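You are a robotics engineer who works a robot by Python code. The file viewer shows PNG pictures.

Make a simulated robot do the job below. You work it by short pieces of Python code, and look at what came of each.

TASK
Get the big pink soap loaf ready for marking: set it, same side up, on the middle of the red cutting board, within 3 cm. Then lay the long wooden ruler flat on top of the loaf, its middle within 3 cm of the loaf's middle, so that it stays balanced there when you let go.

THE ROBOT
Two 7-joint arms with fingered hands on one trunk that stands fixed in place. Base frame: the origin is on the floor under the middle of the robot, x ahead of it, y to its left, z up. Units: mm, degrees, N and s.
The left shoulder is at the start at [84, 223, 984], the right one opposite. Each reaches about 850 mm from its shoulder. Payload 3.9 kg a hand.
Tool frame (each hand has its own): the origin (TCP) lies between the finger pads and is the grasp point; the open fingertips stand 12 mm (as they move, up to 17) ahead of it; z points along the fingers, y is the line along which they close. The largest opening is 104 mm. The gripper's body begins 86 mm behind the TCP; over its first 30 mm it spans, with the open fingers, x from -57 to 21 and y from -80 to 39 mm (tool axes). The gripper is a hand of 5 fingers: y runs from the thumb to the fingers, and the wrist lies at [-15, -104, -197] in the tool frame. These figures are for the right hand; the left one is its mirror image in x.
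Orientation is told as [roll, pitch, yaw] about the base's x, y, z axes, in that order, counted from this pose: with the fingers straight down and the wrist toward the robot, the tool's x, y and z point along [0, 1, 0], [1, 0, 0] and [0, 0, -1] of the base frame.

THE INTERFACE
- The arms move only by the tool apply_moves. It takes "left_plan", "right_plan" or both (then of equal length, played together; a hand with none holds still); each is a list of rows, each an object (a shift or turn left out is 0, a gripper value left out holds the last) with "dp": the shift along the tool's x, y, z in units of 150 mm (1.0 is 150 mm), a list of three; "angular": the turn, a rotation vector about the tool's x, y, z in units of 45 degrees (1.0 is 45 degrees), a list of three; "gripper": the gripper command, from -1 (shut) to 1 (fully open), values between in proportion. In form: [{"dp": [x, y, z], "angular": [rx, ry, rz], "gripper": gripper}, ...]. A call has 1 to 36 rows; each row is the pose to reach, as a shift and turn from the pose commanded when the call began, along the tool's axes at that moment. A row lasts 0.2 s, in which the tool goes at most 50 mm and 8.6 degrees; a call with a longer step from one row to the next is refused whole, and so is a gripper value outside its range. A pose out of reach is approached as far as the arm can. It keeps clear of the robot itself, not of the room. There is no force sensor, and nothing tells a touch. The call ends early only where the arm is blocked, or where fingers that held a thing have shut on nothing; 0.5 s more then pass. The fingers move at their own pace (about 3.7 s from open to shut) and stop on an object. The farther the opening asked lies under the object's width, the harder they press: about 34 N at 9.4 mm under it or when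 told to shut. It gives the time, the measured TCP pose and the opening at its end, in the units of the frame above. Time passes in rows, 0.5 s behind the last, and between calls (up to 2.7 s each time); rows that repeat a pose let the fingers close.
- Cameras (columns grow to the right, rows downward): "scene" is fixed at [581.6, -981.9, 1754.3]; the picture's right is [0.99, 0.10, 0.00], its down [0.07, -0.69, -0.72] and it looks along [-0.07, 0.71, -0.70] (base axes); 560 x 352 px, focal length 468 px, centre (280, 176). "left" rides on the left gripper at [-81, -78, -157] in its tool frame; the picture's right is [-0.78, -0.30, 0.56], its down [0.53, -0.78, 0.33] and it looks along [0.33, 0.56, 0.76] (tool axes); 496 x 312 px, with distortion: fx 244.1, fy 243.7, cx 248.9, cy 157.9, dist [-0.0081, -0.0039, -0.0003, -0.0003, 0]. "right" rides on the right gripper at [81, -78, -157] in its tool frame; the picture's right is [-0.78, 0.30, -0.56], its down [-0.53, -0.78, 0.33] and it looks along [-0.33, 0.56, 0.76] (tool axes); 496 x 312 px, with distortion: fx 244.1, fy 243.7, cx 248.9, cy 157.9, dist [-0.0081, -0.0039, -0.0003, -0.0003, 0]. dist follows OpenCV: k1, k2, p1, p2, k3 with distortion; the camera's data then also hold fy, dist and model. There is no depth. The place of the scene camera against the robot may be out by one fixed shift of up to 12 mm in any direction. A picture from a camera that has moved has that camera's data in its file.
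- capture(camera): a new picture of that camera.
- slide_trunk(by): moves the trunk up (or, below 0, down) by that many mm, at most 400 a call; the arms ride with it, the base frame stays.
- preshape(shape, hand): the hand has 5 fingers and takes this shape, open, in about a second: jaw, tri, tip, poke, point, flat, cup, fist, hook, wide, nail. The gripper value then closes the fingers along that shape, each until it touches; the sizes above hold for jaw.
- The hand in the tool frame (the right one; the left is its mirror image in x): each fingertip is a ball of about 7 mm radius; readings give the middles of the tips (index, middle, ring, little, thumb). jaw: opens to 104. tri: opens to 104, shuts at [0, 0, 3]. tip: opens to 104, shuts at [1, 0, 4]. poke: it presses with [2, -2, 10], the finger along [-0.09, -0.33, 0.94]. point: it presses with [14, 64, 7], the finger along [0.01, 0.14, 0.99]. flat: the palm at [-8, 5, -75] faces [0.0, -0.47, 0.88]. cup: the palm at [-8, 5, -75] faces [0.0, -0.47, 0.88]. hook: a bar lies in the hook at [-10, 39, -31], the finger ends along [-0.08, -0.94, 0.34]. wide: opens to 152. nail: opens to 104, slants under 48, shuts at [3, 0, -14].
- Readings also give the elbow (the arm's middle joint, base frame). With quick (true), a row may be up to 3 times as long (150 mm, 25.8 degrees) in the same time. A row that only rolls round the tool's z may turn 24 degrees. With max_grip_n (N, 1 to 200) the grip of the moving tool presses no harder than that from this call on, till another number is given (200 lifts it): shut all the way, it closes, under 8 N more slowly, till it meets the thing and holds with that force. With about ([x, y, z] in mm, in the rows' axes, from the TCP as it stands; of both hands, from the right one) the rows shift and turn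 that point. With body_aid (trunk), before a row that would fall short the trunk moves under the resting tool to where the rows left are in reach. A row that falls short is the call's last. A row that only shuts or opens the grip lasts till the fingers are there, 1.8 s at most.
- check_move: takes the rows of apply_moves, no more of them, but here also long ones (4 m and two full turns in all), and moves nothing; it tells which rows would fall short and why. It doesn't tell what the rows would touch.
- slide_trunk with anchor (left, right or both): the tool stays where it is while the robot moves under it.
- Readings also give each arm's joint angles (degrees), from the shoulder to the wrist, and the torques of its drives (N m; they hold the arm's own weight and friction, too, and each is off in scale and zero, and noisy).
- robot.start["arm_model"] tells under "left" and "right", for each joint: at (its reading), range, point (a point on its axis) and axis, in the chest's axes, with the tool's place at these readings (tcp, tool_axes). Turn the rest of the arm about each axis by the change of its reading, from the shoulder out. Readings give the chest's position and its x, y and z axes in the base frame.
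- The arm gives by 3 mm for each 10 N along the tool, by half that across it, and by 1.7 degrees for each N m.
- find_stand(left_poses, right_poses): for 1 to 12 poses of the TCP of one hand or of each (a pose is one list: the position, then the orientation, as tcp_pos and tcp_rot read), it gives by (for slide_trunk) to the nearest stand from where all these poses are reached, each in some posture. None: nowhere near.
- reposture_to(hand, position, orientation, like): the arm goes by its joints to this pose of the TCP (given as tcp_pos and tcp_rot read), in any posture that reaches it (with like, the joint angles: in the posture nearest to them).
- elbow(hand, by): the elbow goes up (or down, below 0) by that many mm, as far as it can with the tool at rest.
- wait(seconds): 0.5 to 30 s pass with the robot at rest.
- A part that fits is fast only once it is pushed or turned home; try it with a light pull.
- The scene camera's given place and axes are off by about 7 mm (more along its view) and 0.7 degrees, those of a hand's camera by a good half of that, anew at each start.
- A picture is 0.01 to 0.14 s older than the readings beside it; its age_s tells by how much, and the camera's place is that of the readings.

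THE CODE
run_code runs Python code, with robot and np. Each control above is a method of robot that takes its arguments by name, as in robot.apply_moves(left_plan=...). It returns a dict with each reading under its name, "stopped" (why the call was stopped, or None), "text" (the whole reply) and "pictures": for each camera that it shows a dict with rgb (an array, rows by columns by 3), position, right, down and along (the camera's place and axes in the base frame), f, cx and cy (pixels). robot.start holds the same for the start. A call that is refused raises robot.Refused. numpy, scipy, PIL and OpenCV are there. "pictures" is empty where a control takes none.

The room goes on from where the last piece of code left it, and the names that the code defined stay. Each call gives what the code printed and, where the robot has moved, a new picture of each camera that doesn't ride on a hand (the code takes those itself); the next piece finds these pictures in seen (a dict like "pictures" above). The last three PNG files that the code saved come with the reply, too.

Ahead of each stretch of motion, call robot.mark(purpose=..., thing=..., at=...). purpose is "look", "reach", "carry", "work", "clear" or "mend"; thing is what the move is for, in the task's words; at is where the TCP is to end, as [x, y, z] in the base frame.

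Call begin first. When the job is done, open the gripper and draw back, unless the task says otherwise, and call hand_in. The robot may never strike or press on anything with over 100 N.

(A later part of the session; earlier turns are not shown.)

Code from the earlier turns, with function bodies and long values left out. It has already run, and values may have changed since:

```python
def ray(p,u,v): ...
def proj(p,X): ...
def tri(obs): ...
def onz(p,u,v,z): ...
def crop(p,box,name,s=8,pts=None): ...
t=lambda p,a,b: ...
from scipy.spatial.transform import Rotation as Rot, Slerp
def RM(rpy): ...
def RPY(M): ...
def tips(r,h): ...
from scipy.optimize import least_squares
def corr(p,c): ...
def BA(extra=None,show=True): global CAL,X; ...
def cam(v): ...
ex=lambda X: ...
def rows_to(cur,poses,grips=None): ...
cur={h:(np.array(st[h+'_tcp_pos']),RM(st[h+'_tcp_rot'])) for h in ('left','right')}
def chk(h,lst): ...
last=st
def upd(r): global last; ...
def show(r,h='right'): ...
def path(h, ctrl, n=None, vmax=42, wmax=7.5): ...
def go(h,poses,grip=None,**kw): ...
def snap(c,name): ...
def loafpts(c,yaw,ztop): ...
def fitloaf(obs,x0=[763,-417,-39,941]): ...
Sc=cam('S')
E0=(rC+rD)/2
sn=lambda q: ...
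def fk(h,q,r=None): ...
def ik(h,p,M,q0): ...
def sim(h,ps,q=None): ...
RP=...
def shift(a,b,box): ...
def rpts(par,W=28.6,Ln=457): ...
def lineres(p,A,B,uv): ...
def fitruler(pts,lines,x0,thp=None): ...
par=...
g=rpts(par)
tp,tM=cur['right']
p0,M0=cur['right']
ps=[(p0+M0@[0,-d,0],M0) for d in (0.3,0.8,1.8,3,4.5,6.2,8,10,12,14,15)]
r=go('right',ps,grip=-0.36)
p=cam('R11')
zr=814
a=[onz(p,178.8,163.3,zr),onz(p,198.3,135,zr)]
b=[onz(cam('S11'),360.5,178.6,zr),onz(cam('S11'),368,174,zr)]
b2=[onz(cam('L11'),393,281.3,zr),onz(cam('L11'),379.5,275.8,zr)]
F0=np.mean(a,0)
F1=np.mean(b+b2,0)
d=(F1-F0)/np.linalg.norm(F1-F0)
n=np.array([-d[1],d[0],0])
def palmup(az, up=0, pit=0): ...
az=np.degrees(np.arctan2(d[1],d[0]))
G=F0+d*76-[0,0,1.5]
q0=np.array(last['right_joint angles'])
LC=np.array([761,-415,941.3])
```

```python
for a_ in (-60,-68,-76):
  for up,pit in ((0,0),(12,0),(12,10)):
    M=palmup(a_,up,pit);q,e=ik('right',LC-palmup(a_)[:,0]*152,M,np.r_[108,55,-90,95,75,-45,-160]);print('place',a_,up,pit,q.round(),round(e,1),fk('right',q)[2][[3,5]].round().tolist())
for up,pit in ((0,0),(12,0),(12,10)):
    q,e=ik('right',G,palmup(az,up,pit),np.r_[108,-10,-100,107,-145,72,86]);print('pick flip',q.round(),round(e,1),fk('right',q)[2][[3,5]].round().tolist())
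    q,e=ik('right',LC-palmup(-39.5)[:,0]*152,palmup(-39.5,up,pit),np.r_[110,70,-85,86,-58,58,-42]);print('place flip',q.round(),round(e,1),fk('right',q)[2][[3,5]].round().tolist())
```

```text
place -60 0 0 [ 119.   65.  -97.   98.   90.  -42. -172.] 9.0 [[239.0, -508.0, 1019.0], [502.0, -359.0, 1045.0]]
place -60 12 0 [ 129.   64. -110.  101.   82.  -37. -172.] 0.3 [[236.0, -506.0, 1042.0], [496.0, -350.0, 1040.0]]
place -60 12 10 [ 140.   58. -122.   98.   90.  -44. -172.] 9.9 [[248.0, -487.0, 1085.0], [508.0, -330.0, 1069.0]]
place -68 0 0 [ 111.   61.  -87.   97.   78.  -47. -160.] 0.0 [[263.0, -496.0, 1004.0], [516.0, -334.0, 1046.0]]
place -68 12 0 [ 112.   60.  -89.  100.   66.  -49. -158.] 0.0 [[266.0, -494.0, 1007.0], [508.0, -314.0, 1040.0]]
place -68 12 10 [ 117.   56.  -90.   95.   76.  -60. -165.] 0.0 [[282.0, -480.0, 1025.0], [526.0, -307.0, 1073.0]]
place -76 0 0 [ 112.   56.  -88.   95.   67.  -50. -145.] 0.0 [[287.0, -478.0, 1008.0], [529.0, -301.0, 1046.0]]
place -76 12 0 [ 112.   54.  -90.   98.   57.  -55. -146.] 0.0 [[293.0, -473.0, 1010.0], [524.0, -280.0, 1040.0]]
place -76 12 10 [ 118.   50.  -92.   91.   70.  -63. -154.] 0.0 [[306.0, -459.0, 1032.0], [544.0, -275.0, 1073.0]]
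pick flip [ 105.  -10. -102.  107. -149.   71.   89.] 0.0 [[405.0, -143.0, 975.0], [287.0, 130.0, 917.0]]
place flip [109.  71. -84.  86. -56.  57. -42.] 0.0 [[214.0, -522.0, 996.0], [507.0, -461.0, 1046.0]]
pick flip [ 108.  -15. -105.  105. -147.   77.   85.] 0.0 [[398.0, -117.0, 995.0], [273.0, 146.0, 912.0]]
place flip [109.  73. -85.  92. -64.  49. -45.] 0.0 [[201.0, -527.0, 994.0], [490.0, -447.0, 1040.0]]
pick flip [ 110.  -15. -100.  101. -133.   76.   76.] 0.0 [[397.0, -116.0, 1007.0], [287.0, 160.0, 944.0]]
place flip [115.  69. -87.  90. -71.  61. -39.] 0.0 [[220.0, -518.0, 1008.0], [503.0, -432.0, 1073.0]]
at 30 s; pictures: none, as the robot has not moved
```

```python
def seg(a,b,r,k=4): return [np.r_[np.array(a)*(1-u)+np.array(b)*u,r] for u in np.linspace(0,1,k)]
def handspheres(op):
    h=op/2+7;Sx=[]
    for x_,z_ in ((6,4),(-11,4),(-28,0),(-43,-12)): Sx+=seg([x_,h,z_],[x_,28+h*.6,z_-45],8)+seg([x_,28+h*.6,z_-45],[x_,28,-88],11)
    Sx+=seg([0,-h,3],[0,-20-h*.5,-45],9)+seg([0,-20-h*.5,-45],[5,-45,-95],16)+seg([0,10,-95],[-5,-50,-125],25)+seg([-35,10,-95],[-25,-50,-125],25)+seg([-15,-60,-140],[-15,-104,-197],48)+[np.r_[81,-78,-157,22]]
    return np.array(Sx)
def boxd(Pw,c,ax,half):
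    q=np.abs((Pw-c)@ax)-half;return np.linalg.norm(np.maximum(q,0),axis=1)+np.minimum(q.max(1),0)
Z=lambda a:Rot.from_euler('z',a,degrees=True).as_matrix()
OB={'ruler':((F0+F1)/2-[0,0,1.5],Z(az),[228.5,14.3,1.6]),'cab':(np.array([624,166,405]),Z(-41.4),[160,140,406]),'wrap':(np.array([602,213,840]),Z(-48),[152,29,29])}
def clear(ps,op,OB):
    H=handspheres(op)
    return [{k:int((boxd(p+H[:,:3]@M.T,*b)-H[:,3]).min()) for k,b in OB.items()} for p,M in ps]
p0,M0=cur['right'];Mg=palmup(az);PG=G-n*55-d*10
sl=Slerp([0,.5,1],Rot.from_matrix([M0,fk('right',(q0+ik('right',PG,Mg,np.r_[q0[:6],-94])[0])/2)[1],Mg]))
N=26;ps=[(p0+M0@[0,4,-3],M0),(p0+M0@[0,6,-14],M0),(p0+M0@[0,3,-30],M0)]
C=np.array([ps[-1][0],p0+[0,0,75]-n*15,PG-n*25-d*25+[0,0,45],PG-n*15-d*5,PG])
from math import comb
for i in range(1,N+1):
    t_=i/N;a=.1
    u=(t_**2/(2*a) if t_<a else (1-a)-(1-t_)**2/(2*a) if t_>1-a else t_-a/2)/(1-a)
    ps.append((sum(comb(4,k)*t_**k*(1-t_)**(4-k)*C[k] for k in range(5)),sl(min(u,1)).as_matrix()))
print(max(np.degrees(Rot.from_matrix(a[1].T@b[1]).magnitude()) for a,b in zip(ps,ps[1:])))
for (p,M),(q,e,pts),c in zip(ps,sim('right',ps),clear(ps,47,OB)): print(p.round(),q.round(),round(e,1),pts[5].round(),c)
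print(clear([(PG,Mg),(G,Mg)],104,OB),clear([(G,Mg)],30,OB))
Mp=palmup(-70,6);more=[(G,Mg),(G+[0,0,80],Mg),(np.array([520,100,970]),palmup(-50,6)),(np.array([640,-120,980]),palmup(-62,6)),(LC-palmup(-70)[:,0]*152+[0,0,30],Mp),(LC-palmup(-70)[:,0]*152,Mp),(LC-palmup(-70)[:,0]*152-Mp[:,2]*45,Mp)]
print(robot.check_move(right_plan=rows_to(cur['right'],ps+more))['text'])
```

```text
7.727364283715289
[431. 262. 814.] [113. -13. -92.  86.  66. -66.  60.] 0.0 [ 371.  175. 1011.] {'ruler': 5, 'cab': 7, 'wrap': 4}
[432. 263. 825.] [114. -13. -91.  86.  68. -66.  59.] 0.0 [ 372.  176. 1022.] {'ruler': 8, 'cab': 15, 'wrap': 3}
[430. 261. 841.] [115. -13. -89.  86.  69. -67.  58.] 0.0 [ 370.  174. 1038.] {'ruler': 17, 'cab': 27, 'wrap': 12}
[428. 259. 847.] [116. -13. -89.  87.  70. -68.  57.] 0.0 [ 367.  173. 1044.] {'ruler': 22, 'cab': 33, 'wrap': 18}
[425. 257. 852.] [117. -13. -89.  87.  70. -68.  54.] 0.0 [ 361.  175. 1050.] {'ruler': 25, 'cab': 40, 'wrap': 24}
[421. 255. 856.] [119. -14. -89.  88.  71. -69.  48.] 0.0 [ 352.  177. 1054.] {'ruler': 28, 'cab': 48, 'wrap': 28}
[417. 252. 859.] [121. -14. -89.  88.  71. -69.  43.] 0.0 [ 342.  180. 1056.] {'ruler': 30, 'cab': 54, 'wrap': 32}
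[413. 250. 861.] [122. -15. -90.  90.  71. -69.  37.] 0.0 [ 331.  182. 1057.] {'ruler': 31, 'cab': 55, 'wrap': 36}
[409. 247. 862.] [124. -15. -91.  91.  71. -69.  32.] 0.0 [ 320.  183. 1056.] {'ruler': 30, 'cab': 56, 'wrap': 40}
[405. 245. 862.] [125. -16. -91.  92.  70. -69.  27.] 0.0 [ 309.  183. 1054.] {'ruler': 29, 'cab': 56, 'wrap': 45}
[401. 242. 861.] [126. -17. -92.  94.  70. -69.  23.] 0.0 [ 297.  183. 1050.] {'ruler': 27, 'cab': 56, 'wrap': 49}
[397. 240. 860.] [128. -17. -93.  96.  69. -68.  18.] 0.0 [ 287.  181. 1045.] {'ruler': 25, 'cab': 56, 'wrap': 55}
[394. 238. 858.] [129. -17. -94.  98.  68. -68.  14.] 0.0 [ 276.  179. 1039.] {'ruler': 24, 'cab': 56, 'wrap': 62}
[391. 235. 855.] [130. -18. -96. 100.  67. -67.   9.] 0.0 [ 266.  176. 1032.] {'ruler': 24, 'cab': 56, 'wrap': 69}
[388. 233. 853.] [131. -18. -97. 102.  66. -66.   5.] 0.0 [ 258.  172. 1024.] {'ruler': 24, 'cab': 55, 'wrap': 76}
[385. 231. 849.] [133. -19. -98. 104.  64. -65.   1.] 0.0 [ 250.  167. 1015.] {'ruler': 24, 'cab': 55, 'wrap': 84}
[384. 229. 846.] [ 134.  -19. -100.  105.   63.  -65.   -3.] 0.0 [ 242.  164. 1006.] {'ruler': 23, 'cab': 54, 'wrap': 90}
[382. 228. 842.] [ 135.  -20. -101.  107.   61.  -64.   -7.] 0.0 [236. 159. 997.] {'ruler': 23, 'cab': 53, 'wrap': 96}
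[381. 226. 838.] [ 137.  -21. -103.  109.   60.  -63.  -10.] 0.0 [230. 154. 987.] {'ruler': 23, 'cab': 53, 'wrap': 101}
[381. 225. 835.] [ 138.  -22. -105.  110.   58.  -62.  -14.] 0.0 [226. 149. 977.] {'ruler': 23, 'cab': 52, 'wrap': 105}
[381. 224. 831.] [ 139.  -22. -107.  112.   56.  -61.  -17.] 0.0 [223. 143. 967.] {'ruler': 24, 'cab': 51, 'wrap': 108}
[382. 223. 827.] [ 140.  -23. -109.  113.   53.  -61.  -21.] 0.0 [222. 137. 958.] {'ruler': 26, 'cab': 51, 'wrap': 111}
[383. 223. 824.] [ 139.  -23. -110.  114.   50.  -61.  -26.] 0.0 [222. 130. 949.] {'ruler': 29, 'cab': 50, 'wrap': 112}
[384. 222. 821.] [ 139.  -23. -112.  115.   47.  -61.  -31.] 0.0 [223. 123. 940.] {'ruler': 32, 'cab': 50, 'wrap': 113}
[386. 222. 818.] [ 139.  -23. -113.  116.   45.  -60.  -36.] 0.0 [225. 117. 933.] {'ruler': 36, 'cab': 48, 'wrap': 113}
[388. 222. 816.] [ 140.  -23. -115.  117.   42.  -59.  -41.] 0.0 [229. 110. 926.] {'ruler': 39, 'cab': 44, 'wrap': 112}
[390. 223. 814.] [ 140.  -23. -117.  118.   39.  -58.  -45.] 0.0 [233. 104. 921.] {'ruler': 40, 'cab': 40, 'wrap': 110}
[392. 223. 813.] [ 141.  -23. -118.  118.   38.  -57.  -48.] 0.0 [237. 100. 918.] {'ruler': 40, 'cab': 37, 'wrap': 108}
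[394. 224. 812.] [ 141.  -23. -119.  118.   37.  -56.  -49.] 0.0 [240. 100. 917.] {'ruler': 38, 'cab': 36, 'wrap': 105}
[{'ruler': 59, 'cab': 36, 'wrap': 105}, {'ruler': 40, 'cab': 20, 'wrap': 50}] [{'ruler': 11, 'cab': 20, 'wrap': 50}]
every row is in reach
right fingertips at the last pose, as now bent (base frame): [[674.0, -294.0, 910.0], [668.0, -278.0, 908.0], [659.0, -265.0, 905.0], [642.0, -254.0, 901.0], [669.0, -283.0, 972.0]]
at 30 s; pictures: scene
```

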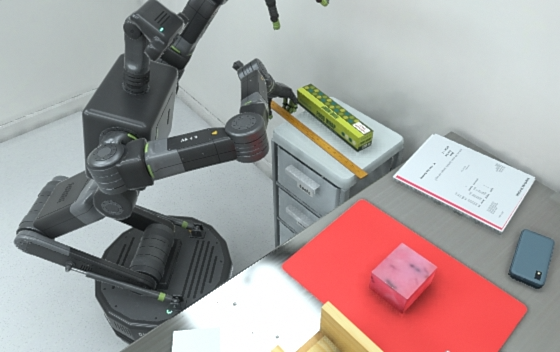

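```python
def ony(p,u,v,y):
    o,dd=ray(p,u,v);return (o+dd*(y-o[1])/dd[1]).round()
print(ony(Sc,137,101,-140),ony(Sc,143,188,-140),ony(Sc,177,68,140))
lp=fk('left',last['left_joint angles'])[2];print(lp.round())
def segd(Pw,a,b):
    u=np.clip((Pw-a)@(b-a)/((b-a)@(b-a)),0,1);return np.linalg.norm(Pw-a-u[:,None]*(b-a),axis=1)
CH=np.array(last['chest axes']).T
OB['chest']=(np.array(last['chest position'])+CH@[20,0,-90],CH,[100,150,190])
def selfd(p,M,op=47):
    H=handspheres(op);Pw=p+H[:,:3]@M.T
    return int((segd(Pw,lp[1],lp[3])-H[:,3]-55).min())
print([selfd(*a) for a in ps],[c['chest'] for c in clear(ps,47,OB)])
def rollpath(C,mid,N=25):
    sl=Slerp([0,.5,1],Rot.from_matrix([M0,mid,Mg]))
    out=[(p0+M0@[0,4,-3],M0),(p0+M0@[0,4,-13],M0),(p0+M0@[0,0,-28],M0)]
    C=np.array([out[-1][0]]+C)
    for i in range(1,N+1):
        t_=i/N;a=.1
        u=(t_**2/(2*a) if t_<a else (1-a)-(1-t_)**2/(2*a) if t_>1-a else t_-a/2)/(1-a)
        out.append((sum(comb(4,k)*t_**k*(1-t_)**(4-k)*C[k] for k in range(5)),sl(min(u,1)).as_matrix()))
    return out
PG=G-n*45-d*4
qe=ik('right',PG,Mg,np.array([104,-8,-100,112,30,-72,-94]))[0]
mid=fk('right',(q0+qe)/2)[1]
for extra in (0,15,30):
    md=Z(extra)@mid
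    ps=rollpath([p0+[0,0,75]-n*25+d*20,PG-n*5+d*60+[0,0,120],PG-n*12-d*12+[0,0,25],PG],md,26)
    cl=clear(ps,47,OB);sm=sim('right',ps)
    print(extra,round(max(np.degrees(Rot.from_matrix(a[1].T@b[1]).magnitude()) for a,b in zip(ps,ps[1:])),1),[selfd(*a) for a in ps],{k:min(c[k] for c in cl[3:]) for k in OB},sm[-1][0].round(),sm[-1][2][3].round())
```

```text
[ 152. -140. 1121.] [ 100. -140.  829.] [ 155.  140. 1035.]
[[  86.  157.  983.]
 [  86.  227.  983.]
 [ 145.  237. 1061.]
 [ 280.  243. 1247.]
 [ 302.  169. 1308.]
 [ 324.   -8. 1410.]
 [ 375.   -9. 1389.]]
[119, 113, 102, 96, 88, 79, 69, 60, 51, 44, 38, 33, 29, 27, 26, 27, 28, 30, 33, 38, 44, 51, 59, 68, 77, 87, 96, 102, 104] [139, 138, 133, 129, 123, 114, 105, 95, 84, 73, 62, 52, 43, 34, 27, 21, 15, 11, 8, 6, 6, 7, 10, 13, 17, 23, 28, 33, 36]
0 7.8 [119, 113, 102, 96, 89, 82, 76, 72, 66, 60, 56, 52, 50, 48, 47, 48, 48, 48, 50, 53, 57, 61, 67, 74, 81, 90, 99, 106, 110] {'ruler': 19, 'cab': 29, 'wrap': 20, 'chest': 26} [ 142.  -23. -120.  116.   37.  -54.  -48.] [ 330.  -75. 1150.]
15 8.7 [119, 113, 102, 95, 88, 82, 78, 77, 76, 74, 73, 73, 74, 76, 78, 82, 79, 77, 76, 76, 76, 78, 80, 84, 88, 94, 100, 106, 110] {'ruler': 20, 'cab': 29, 'wrap': 20, 'chest': 36} [ 139.  -22. -119.  116.   37.  -56.  -51.] [ 340.  -82. 1140.]
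30 9.8 [119, 113, 102, 95, 88, 82, 80, 84, 89, 91, 93, 97, 101, 106, 112, 117, 111, 106, 102, 99, 96, 94, 93, 94, 95, 98, 102, 106, 110] {'ruler': 20, 'cab': 29, 'wrap': 20, 'chest': 42} [ 134.  -19. -117.  116.   37.  -59.  -57.] [ 357.  -95. 1121.]
at 30 s; pictures: none, as the robot has not moved
```

```python
ps=rollpath([p0+[0,0,75]-n*25+d*20,PG-n*5+d*60+[0,0,120],PG-n*12-d*12+[0,0,25],PG],Z(18)@mid,28)
print(round(max(np.degrees(Rot.from_matrix(a[1].T@b[1]).magnitude()) for a,b in zip(ps,ps[1:])),1))
c=robot.check_move(right_plan=rows_to(cur['right'],ps+[more[i] for i in (0,2,3,4,5)]));print(c['text'])
if 'every row is in reach' in c['text']:
    robot.mark(purpose='reach',thing='long wooden ruler',at=G.tolist())
    r=go('right',ps)
    RP=np.array([F0-n*14.3,F0+n*14.3,F1-n*14.3,F1+n*14.3,G])
    p=snap('right','R12');crop(p,(0,0,496,312),'a.png',3,np.vstack([RP,tips(r,'right')]))
    p=snap('scene','S12');crop(p,(130,20,400,210),'b.png',5,np.vstack([RP,tips(r,'right')]))
    print(PG,RPY(Mg),cur['right'][1].round(3))
```

```text
8.3
every row is in reach
right fingertips at the last pose, as now bent (base frame): [[716.0, -279.0, 910.0], [710.0, -263.0, 908.0], [701.0, -249.0, 905.0], [685.0, -239.0, 902.0], [711.0, -268.0, 972.0]]
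stopped None t 36.5 chest [48.5, 0.5, 994.4]
  tcp_pos [406.0, 227.0, 812.1]
  tcp_rot [-109.2, 89.6, 114.0]
  opening 47.0
  fingertips [[6.1, 31.1, 4.4], [-10.7, 31.1, 3.2], [-26.9, 32.0, -0.1], [-43.0, 33.7, -11.7], [0.0, -31.3, 3.0]]
  joint angles [96.3, -7.6, -97.9, 115.6, 26.1, -81.1, -93.5]
  joint torques [11.12, -0.76, 5.42, 0.63, -0.98, 0.21, 0.13]
  elbow [403.7, -159.7, 932.8]
solution.py:74: UserWarning: Gimbal lock detected. Setting third angle to zero since it is not possible to uniquely determine all angles.
[405.73848817 226.56056635 812.5       ] [136.7967773  90.          0.       ] [[ 0.685 -0.003  0.729]
 [-0.729  0.006  0.685]
 [-0.007 -1.     0.002]]
at 37 s; pictures: scene, a.png, b.png
```

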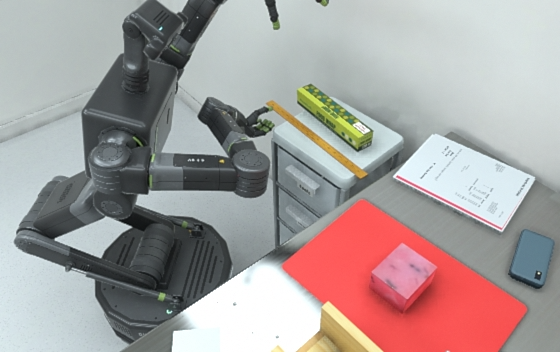

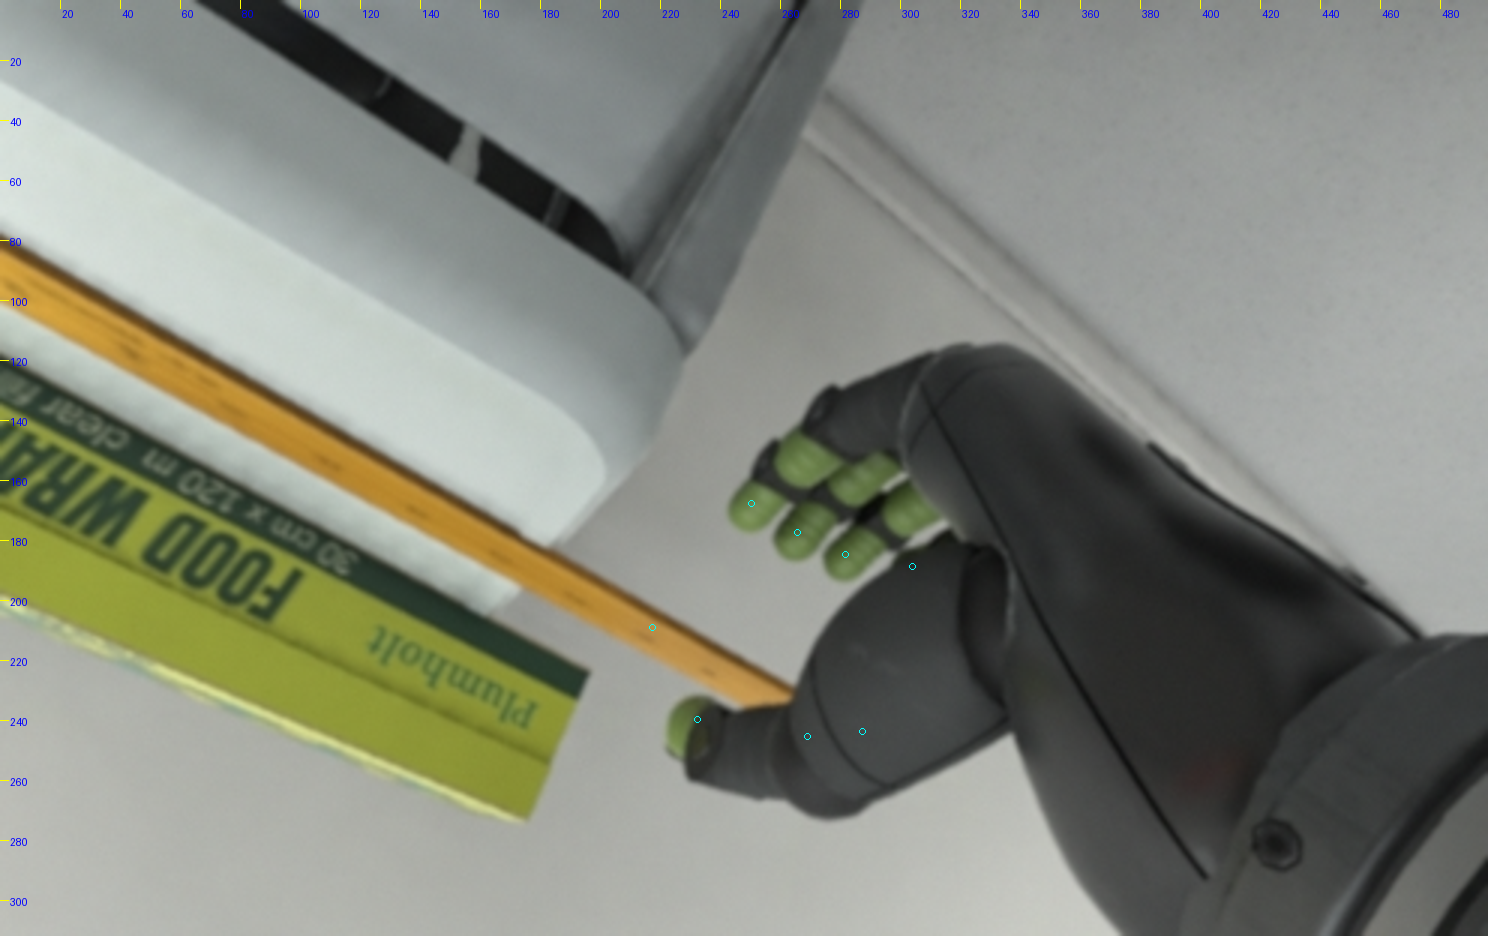

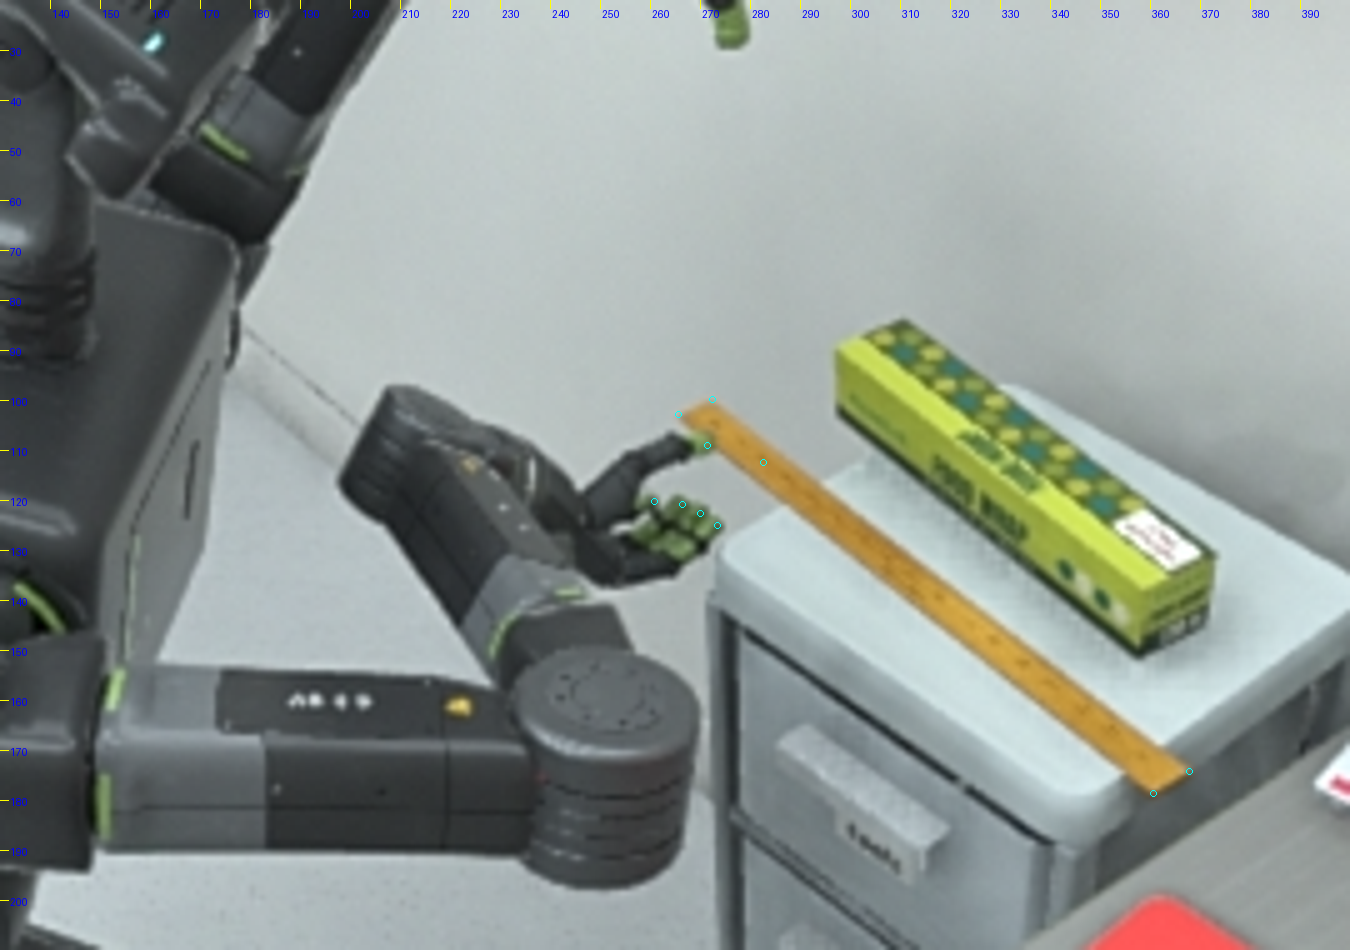

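```python
import warnings;warnings.filterwarnings('ignore')
p=cam('R12');sn=lambda q:[round(float((q-F0)@d),1),round(float((q-F0)@n),1),round(float(q[2]),1)]
cab=[sn(onz(p,u,v,z)) for u,v,z in [(228,120,782),(233,113,778),(217,147,803),(185,182,808),(163,204,808)]];print('cab',cab)
for z in (812,814,816): print(z,[sn(onz(p,u,v,z)) for u,v in [(0,82),(265,233),(0,99),(245,236),(236.3,223.5),(191,199.3),(166,185.5),(139,170.5),(108.5,154)]])
assert min(c[0] for c in cab)>100
upd(robot.preshape(shape='tri',hand='right'));show(last)
def line(p1,M1,N):
    p0,M0=cur['right'];sl=Slerp([0,1],Rot.from_matrix([M0,M1]))
    return [(p0+(p1-p0)*u,sl(u).as_matrix()) for u in (1-np.cos(np.pi*np.arange(1,N+1)/N))/2]
r=go('right',line(G,Mg,11),grip=-0.4)
print(sn(cur['right'][0]))
p=snap('right','R13');crop(p,(0,0,496,312),'a.png',3,np.vstack([RP,tips(r,'right')]))
p=snap('scene','S13');crop(p,(220,75,390,190),'b.png',8,np.vstack([RP,tips(r,'right')]))
```

```text
cab [[122.8, -75.0, 782.0], [122.9, -79.4, 778.0], [120.4, -70.9, 803.0], [115.5, -6.2, 808.0], [109.2, 78.8, 808.0]]
812 [[256.6, -4.4, 812.0], [22.6, -5.4, 812.0], [262.4, 24.6, 812.0], [23.0, 29.9, 812.0], [48.0, 9.9, 812.0], [99.4, 12.2, 812.0], [125.5, 12.4, 812.0], [151.5, 12.5, 812.0], [178.5, 13.5, 812.0]]
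814 [[254.0, -9.4, 814.0], [25.9, -10.4, 814.0], [259.8, 18.8, 814.0], [26.2, 24.2, 814.0], [50.7, 4.5, 814.0], [100.8, 6.8, 814.0], [126.1, 7.0, 814.0], [151.6, 7.1, 814.0], [177.8, 8.1, 814.0]]
816 [[251.5, -14.4, 816.0], [29.2, -15.3, 816.0], [257.0, 13.2, 816.0], [29.5, 18.3, 816.0], [53.4, -0.8, 816.0], [102.2, 1.4, 816.0], [126.9, 1.6, 816.0], [151.6, 1.7, 816.0], [177.3, 2.7, 816.0]]
stopped None t 37.4 chest [48.7, 0.6, 994.3]
  tcp_pos [405.7, 227.0, 812.2]
  tcp_rot [-104.6, 89.5, 118.6]
  opening 94.6
  fingertips [[8.1, 58.8, 3.2], [-8.7, 58.1, 4.3], [-25.6, -8.5, -53.5], [-37.2, -8.5, -58.1], [-0.2, -59.0, 1.2]]
  joint angles [96.3, -7.6, -97.8, 115.6, 26.2, -81.1, -93.5]
  joint torques [11.92, -0.72, 5.53, 0.35, -0.87, 0.24, 0.07]
  elbow [403.7, -159.7, 932.8]
stopped None t 41.5 chest [48.8, 0.7, 994.3]
  tcp_pos [440.1, 253.0, 811.9]
  tcp_rot [120.5, 89.7, -16.4]
  opening 29.9
  fingertips [[9.1, 21.9, 3.2], [-8.5, 23.5, 4.3], [-24.9, -6.7, -54.5], [-35.0, -8.4, -63.0], [0.0, -23.1, 3.0]]
  joint angles [90.5, -8.8, -92.7, 106.2, 24.8, -77.8, -104.4]
  joint torques [12.32, -2.13, 5.8, 0.74, -0.75, 0.46, 0.02]
  elbow [394.1, -153.3, 901.0]
[76.3, -1.9, 811.9]
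at 42 s; pictures: scene, a.png, b.png
```

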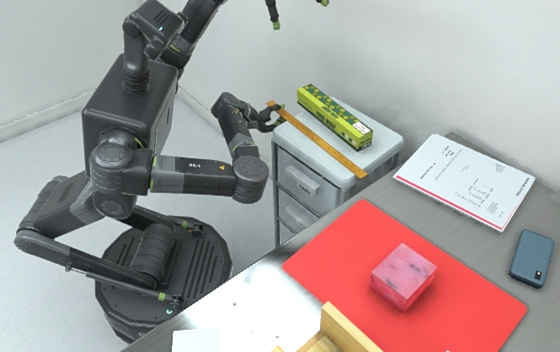

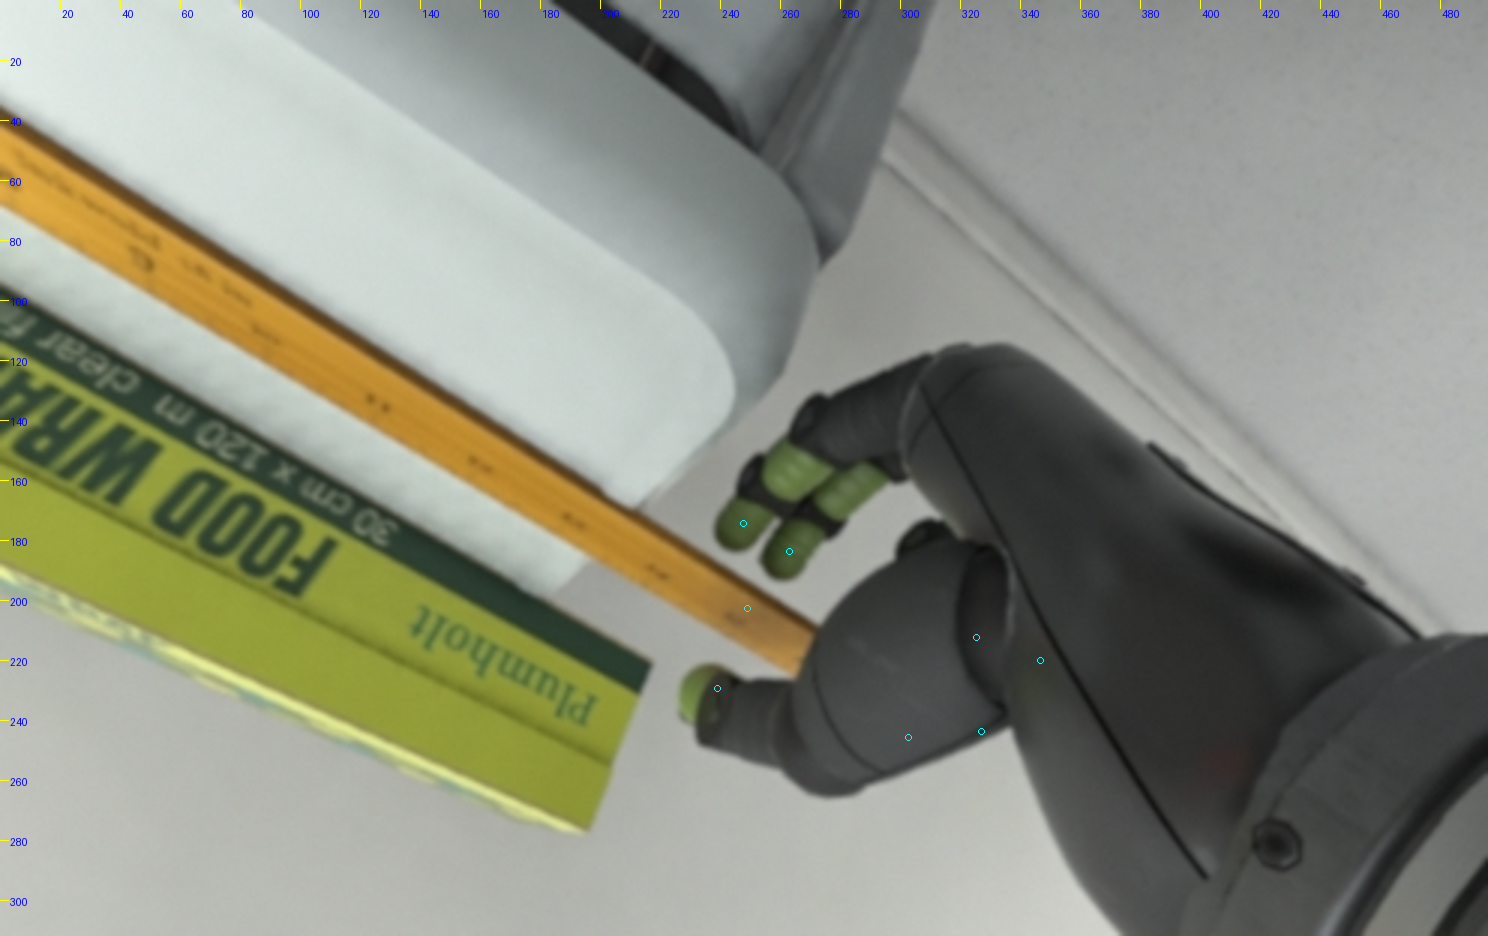

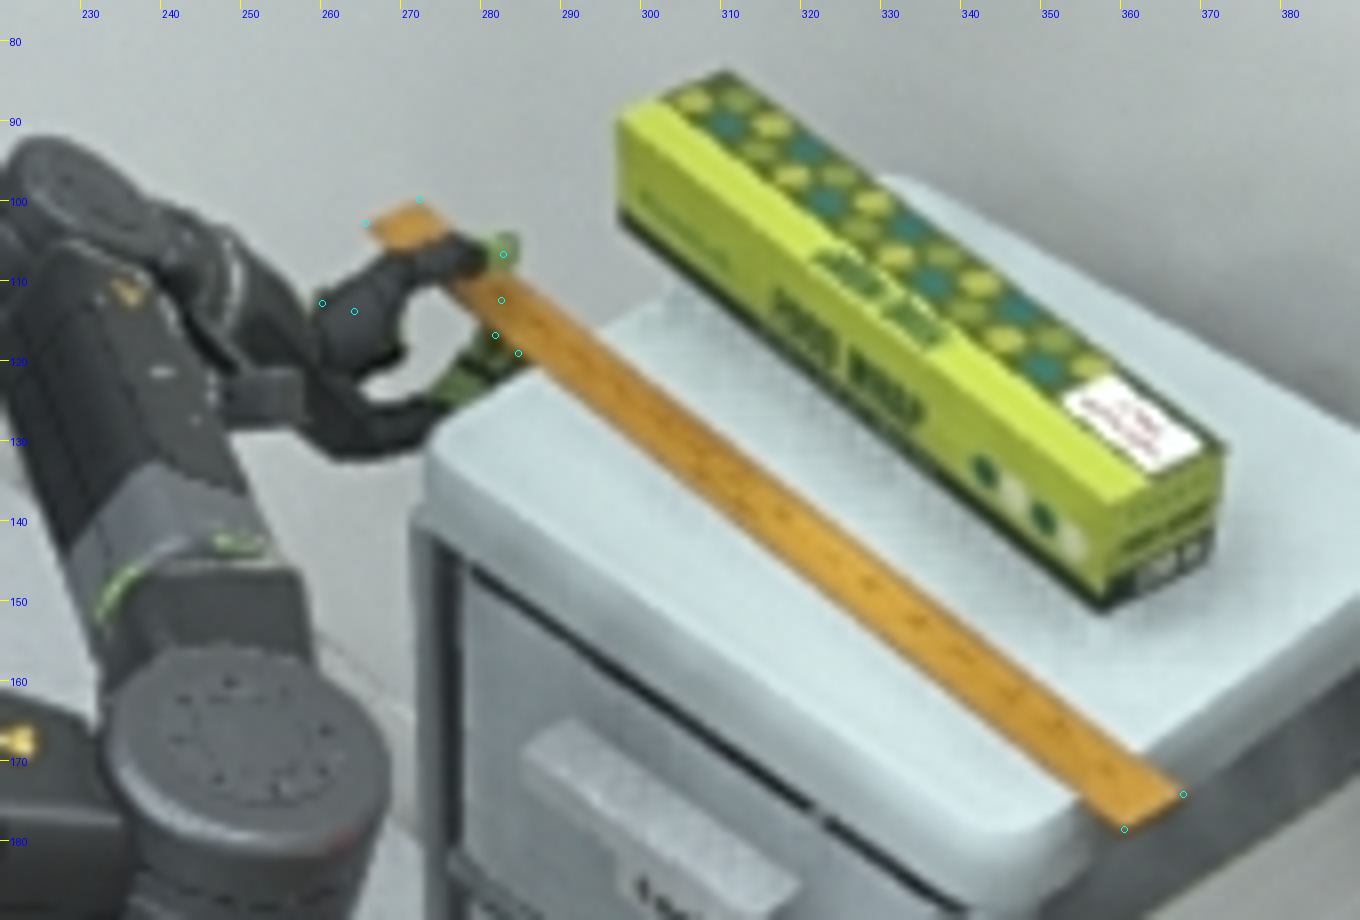

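```python
p=cam('R13')
for z in (812,814,816): print(z,[sn(onz(p,u,v,z)) for u,v in [(0,41),(272,211),(0,68),(265,226),(245.3,206.3),(219,190.7),(191.3,173.7),(160,155),(125.7,134.3)]])
p0,M0=cur['right']
r=go('right',[(p0+[0,0,1.2],M0)]*2,grip=[None,-1],max_grip_n=16)
p=snap('right','R14');crop(p,(0,0,340,290),'a.png',3,tips(r,'right'))
p=snap('scene','S14');crop(p,(220,75,390,190),'b.png',8,np.vstack([RP]))
```

```text
812 [[256.3, -5.2, 812.0], [58.5, -7.9, 812.0], [262.4, 25.6, 812.0], [40.3, 23.8, 812.0], [73.3, 10.2, 812.0], [99.7, 10.8, 812.0], [125.8, 10.7, 812.0], [152.4, 11.4, 812.0], [179.0, 11.8, 812.0]]
814 [[253.8, -8.9, 814.0], [61.1, -11.6, 814.0], [259.9, 21.0, 814.0], [43.2, 19.3, 814.0], [75.4, 6.0, 814.0], [101.2, 6.7, 814.0], [126.6, 6.6, 814.0], [152.5, 7.2, 814.0], [178.5, 7.6, 814.0]]
816 [[251.5, -12.7, 816.0], [63.4, -15.3, 816.0], [257.4, 16.5, 816.0], [46.2, 14.8, 816.0], [77.5, 1.8, 816.0], [102.6, 2.4, 816.0], [127.4, 2.4, 816.0], [152.7, 3.0, 816.0], [178.1, 3.5, 816.0]]
stopped None t 43.8 chest [48.7, 0.6, 994.3]
  tcp_pos [441.7, 253.6, 812.9]
  tcp_rot [116.4, 89.7, -20.2]
  opening 0.0
  fingertips [[7.1, 8.6, 4.1], [-8.4, 7.1, 4.1], [-25.3, -7.8, -60.1], [-35.7, -7.6, -66.4], [-0.6, -6.6, 2.8]]
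  joint angles [90.6, -8.9, -92.6, 106.0, 25.0, -77.7, -104.6]
  joint torques [11.96, -1.86, 5.26, 0.95, -0.61, 0.31, 0.09]
  elbow [397.6, -152.9, 904.1]
at 44 s; pictures: scene, a.png, b.png
```

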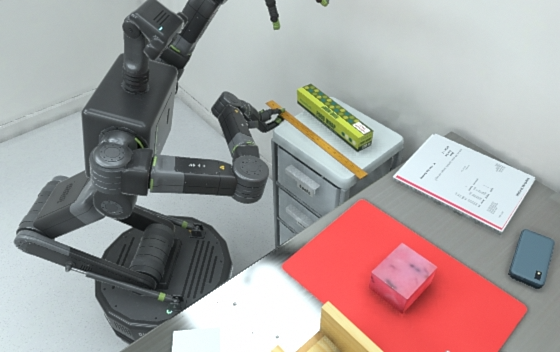

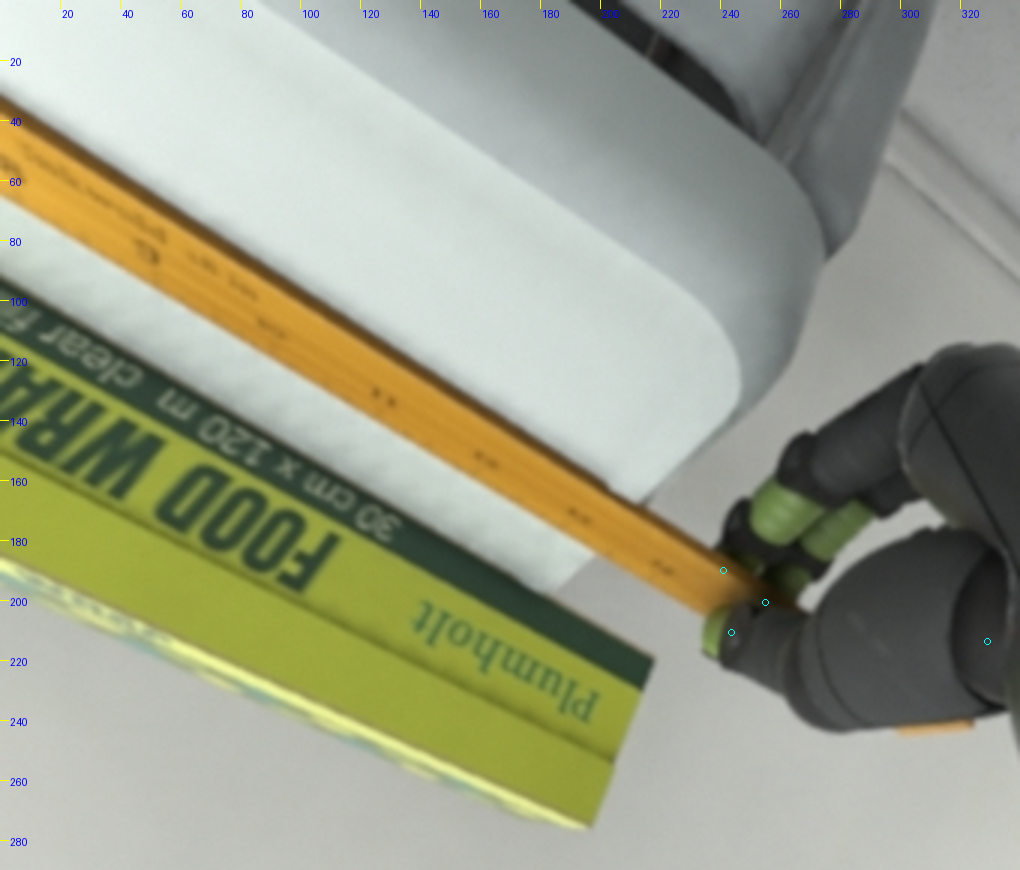

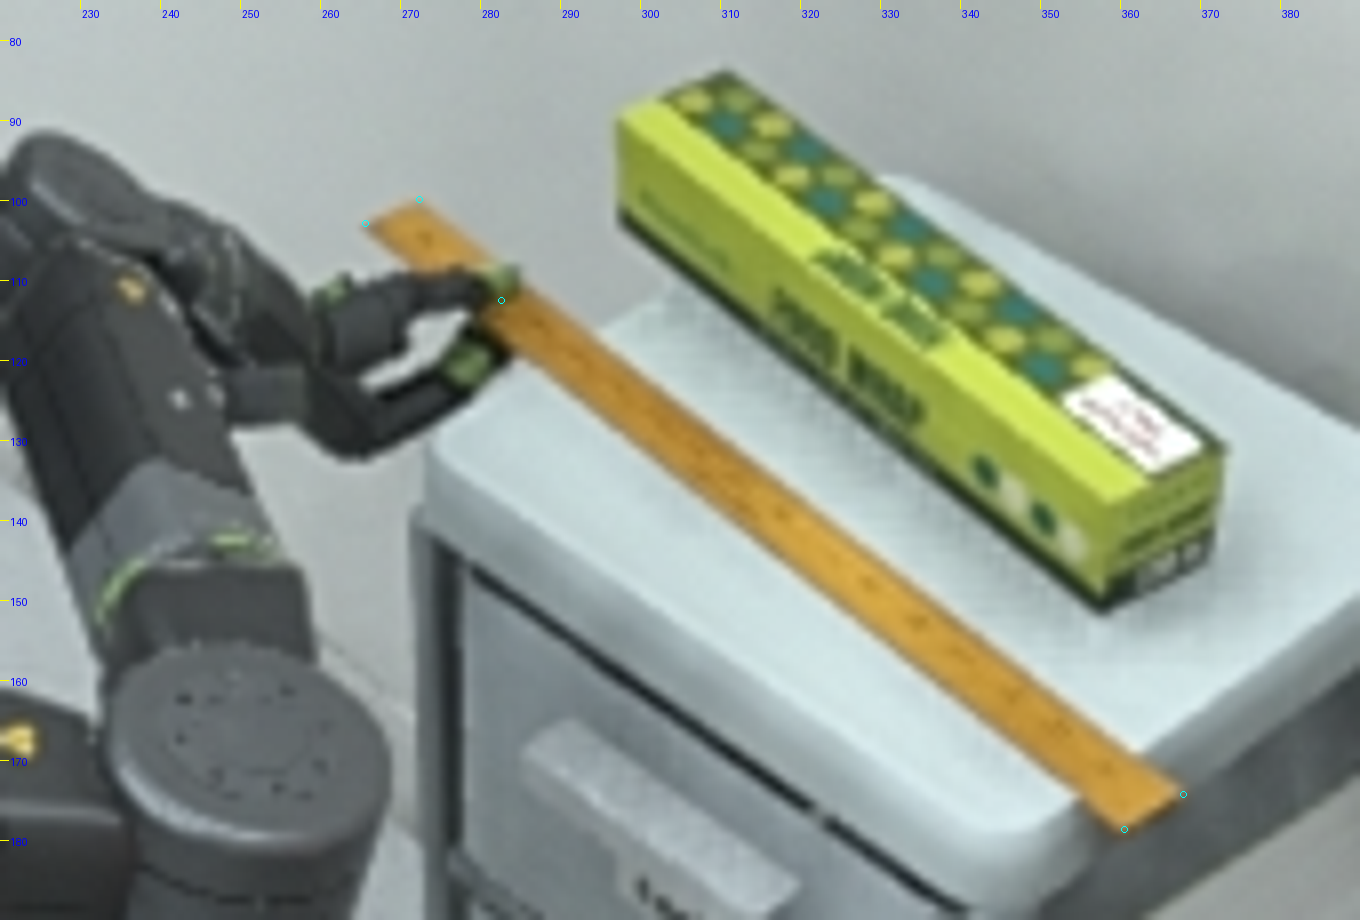

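```python
robot.mark(purpose='carry',thing='long wooden ruler',at=[709,-272,943])
p0,M0=cur['right']
r=go('right',line(p0+[0,0,35],palmup(az,3),8),max_grip_n=22)
p=snap('right','R15');crop(p,(0,0,360,290),'a.png',4,tips(r,'right'))
p=snap('scene','S15');crop(p,(220,65,390,190),'b.png',8,np.vstack([RP]))
p=snap('left','L15');crop(p,(330,240,430,312),'c.png',10,RP)
```

```text
stopped None t 45.8 chest [48.7, 0.7, 994.3]
  tcp_pos [441.4, 254.0, 847.9]
  tcp_rot [88.2, 86.9, -48.9]
  opening 0.0
  fingertips [[5.7, 7.7, 2.8], [-13.2, 6.5, 3.6], [-25.8, -3.9, -66.7], [-36.9, -5.4, -70.0], [1.1, -4.7, 3.0]]
  joint angles [94.9, -10.5, -89.3, 106.5, 29.5, -82.1, -106.7]
  joint torques [12.56, -1.66, 5.69, 0.15, -0.84, 0.29, 0.04]
  elbow [394.0, -146.1, 928.9]
at 46 s; pictures: scene, a.png, b.png, c.png
```

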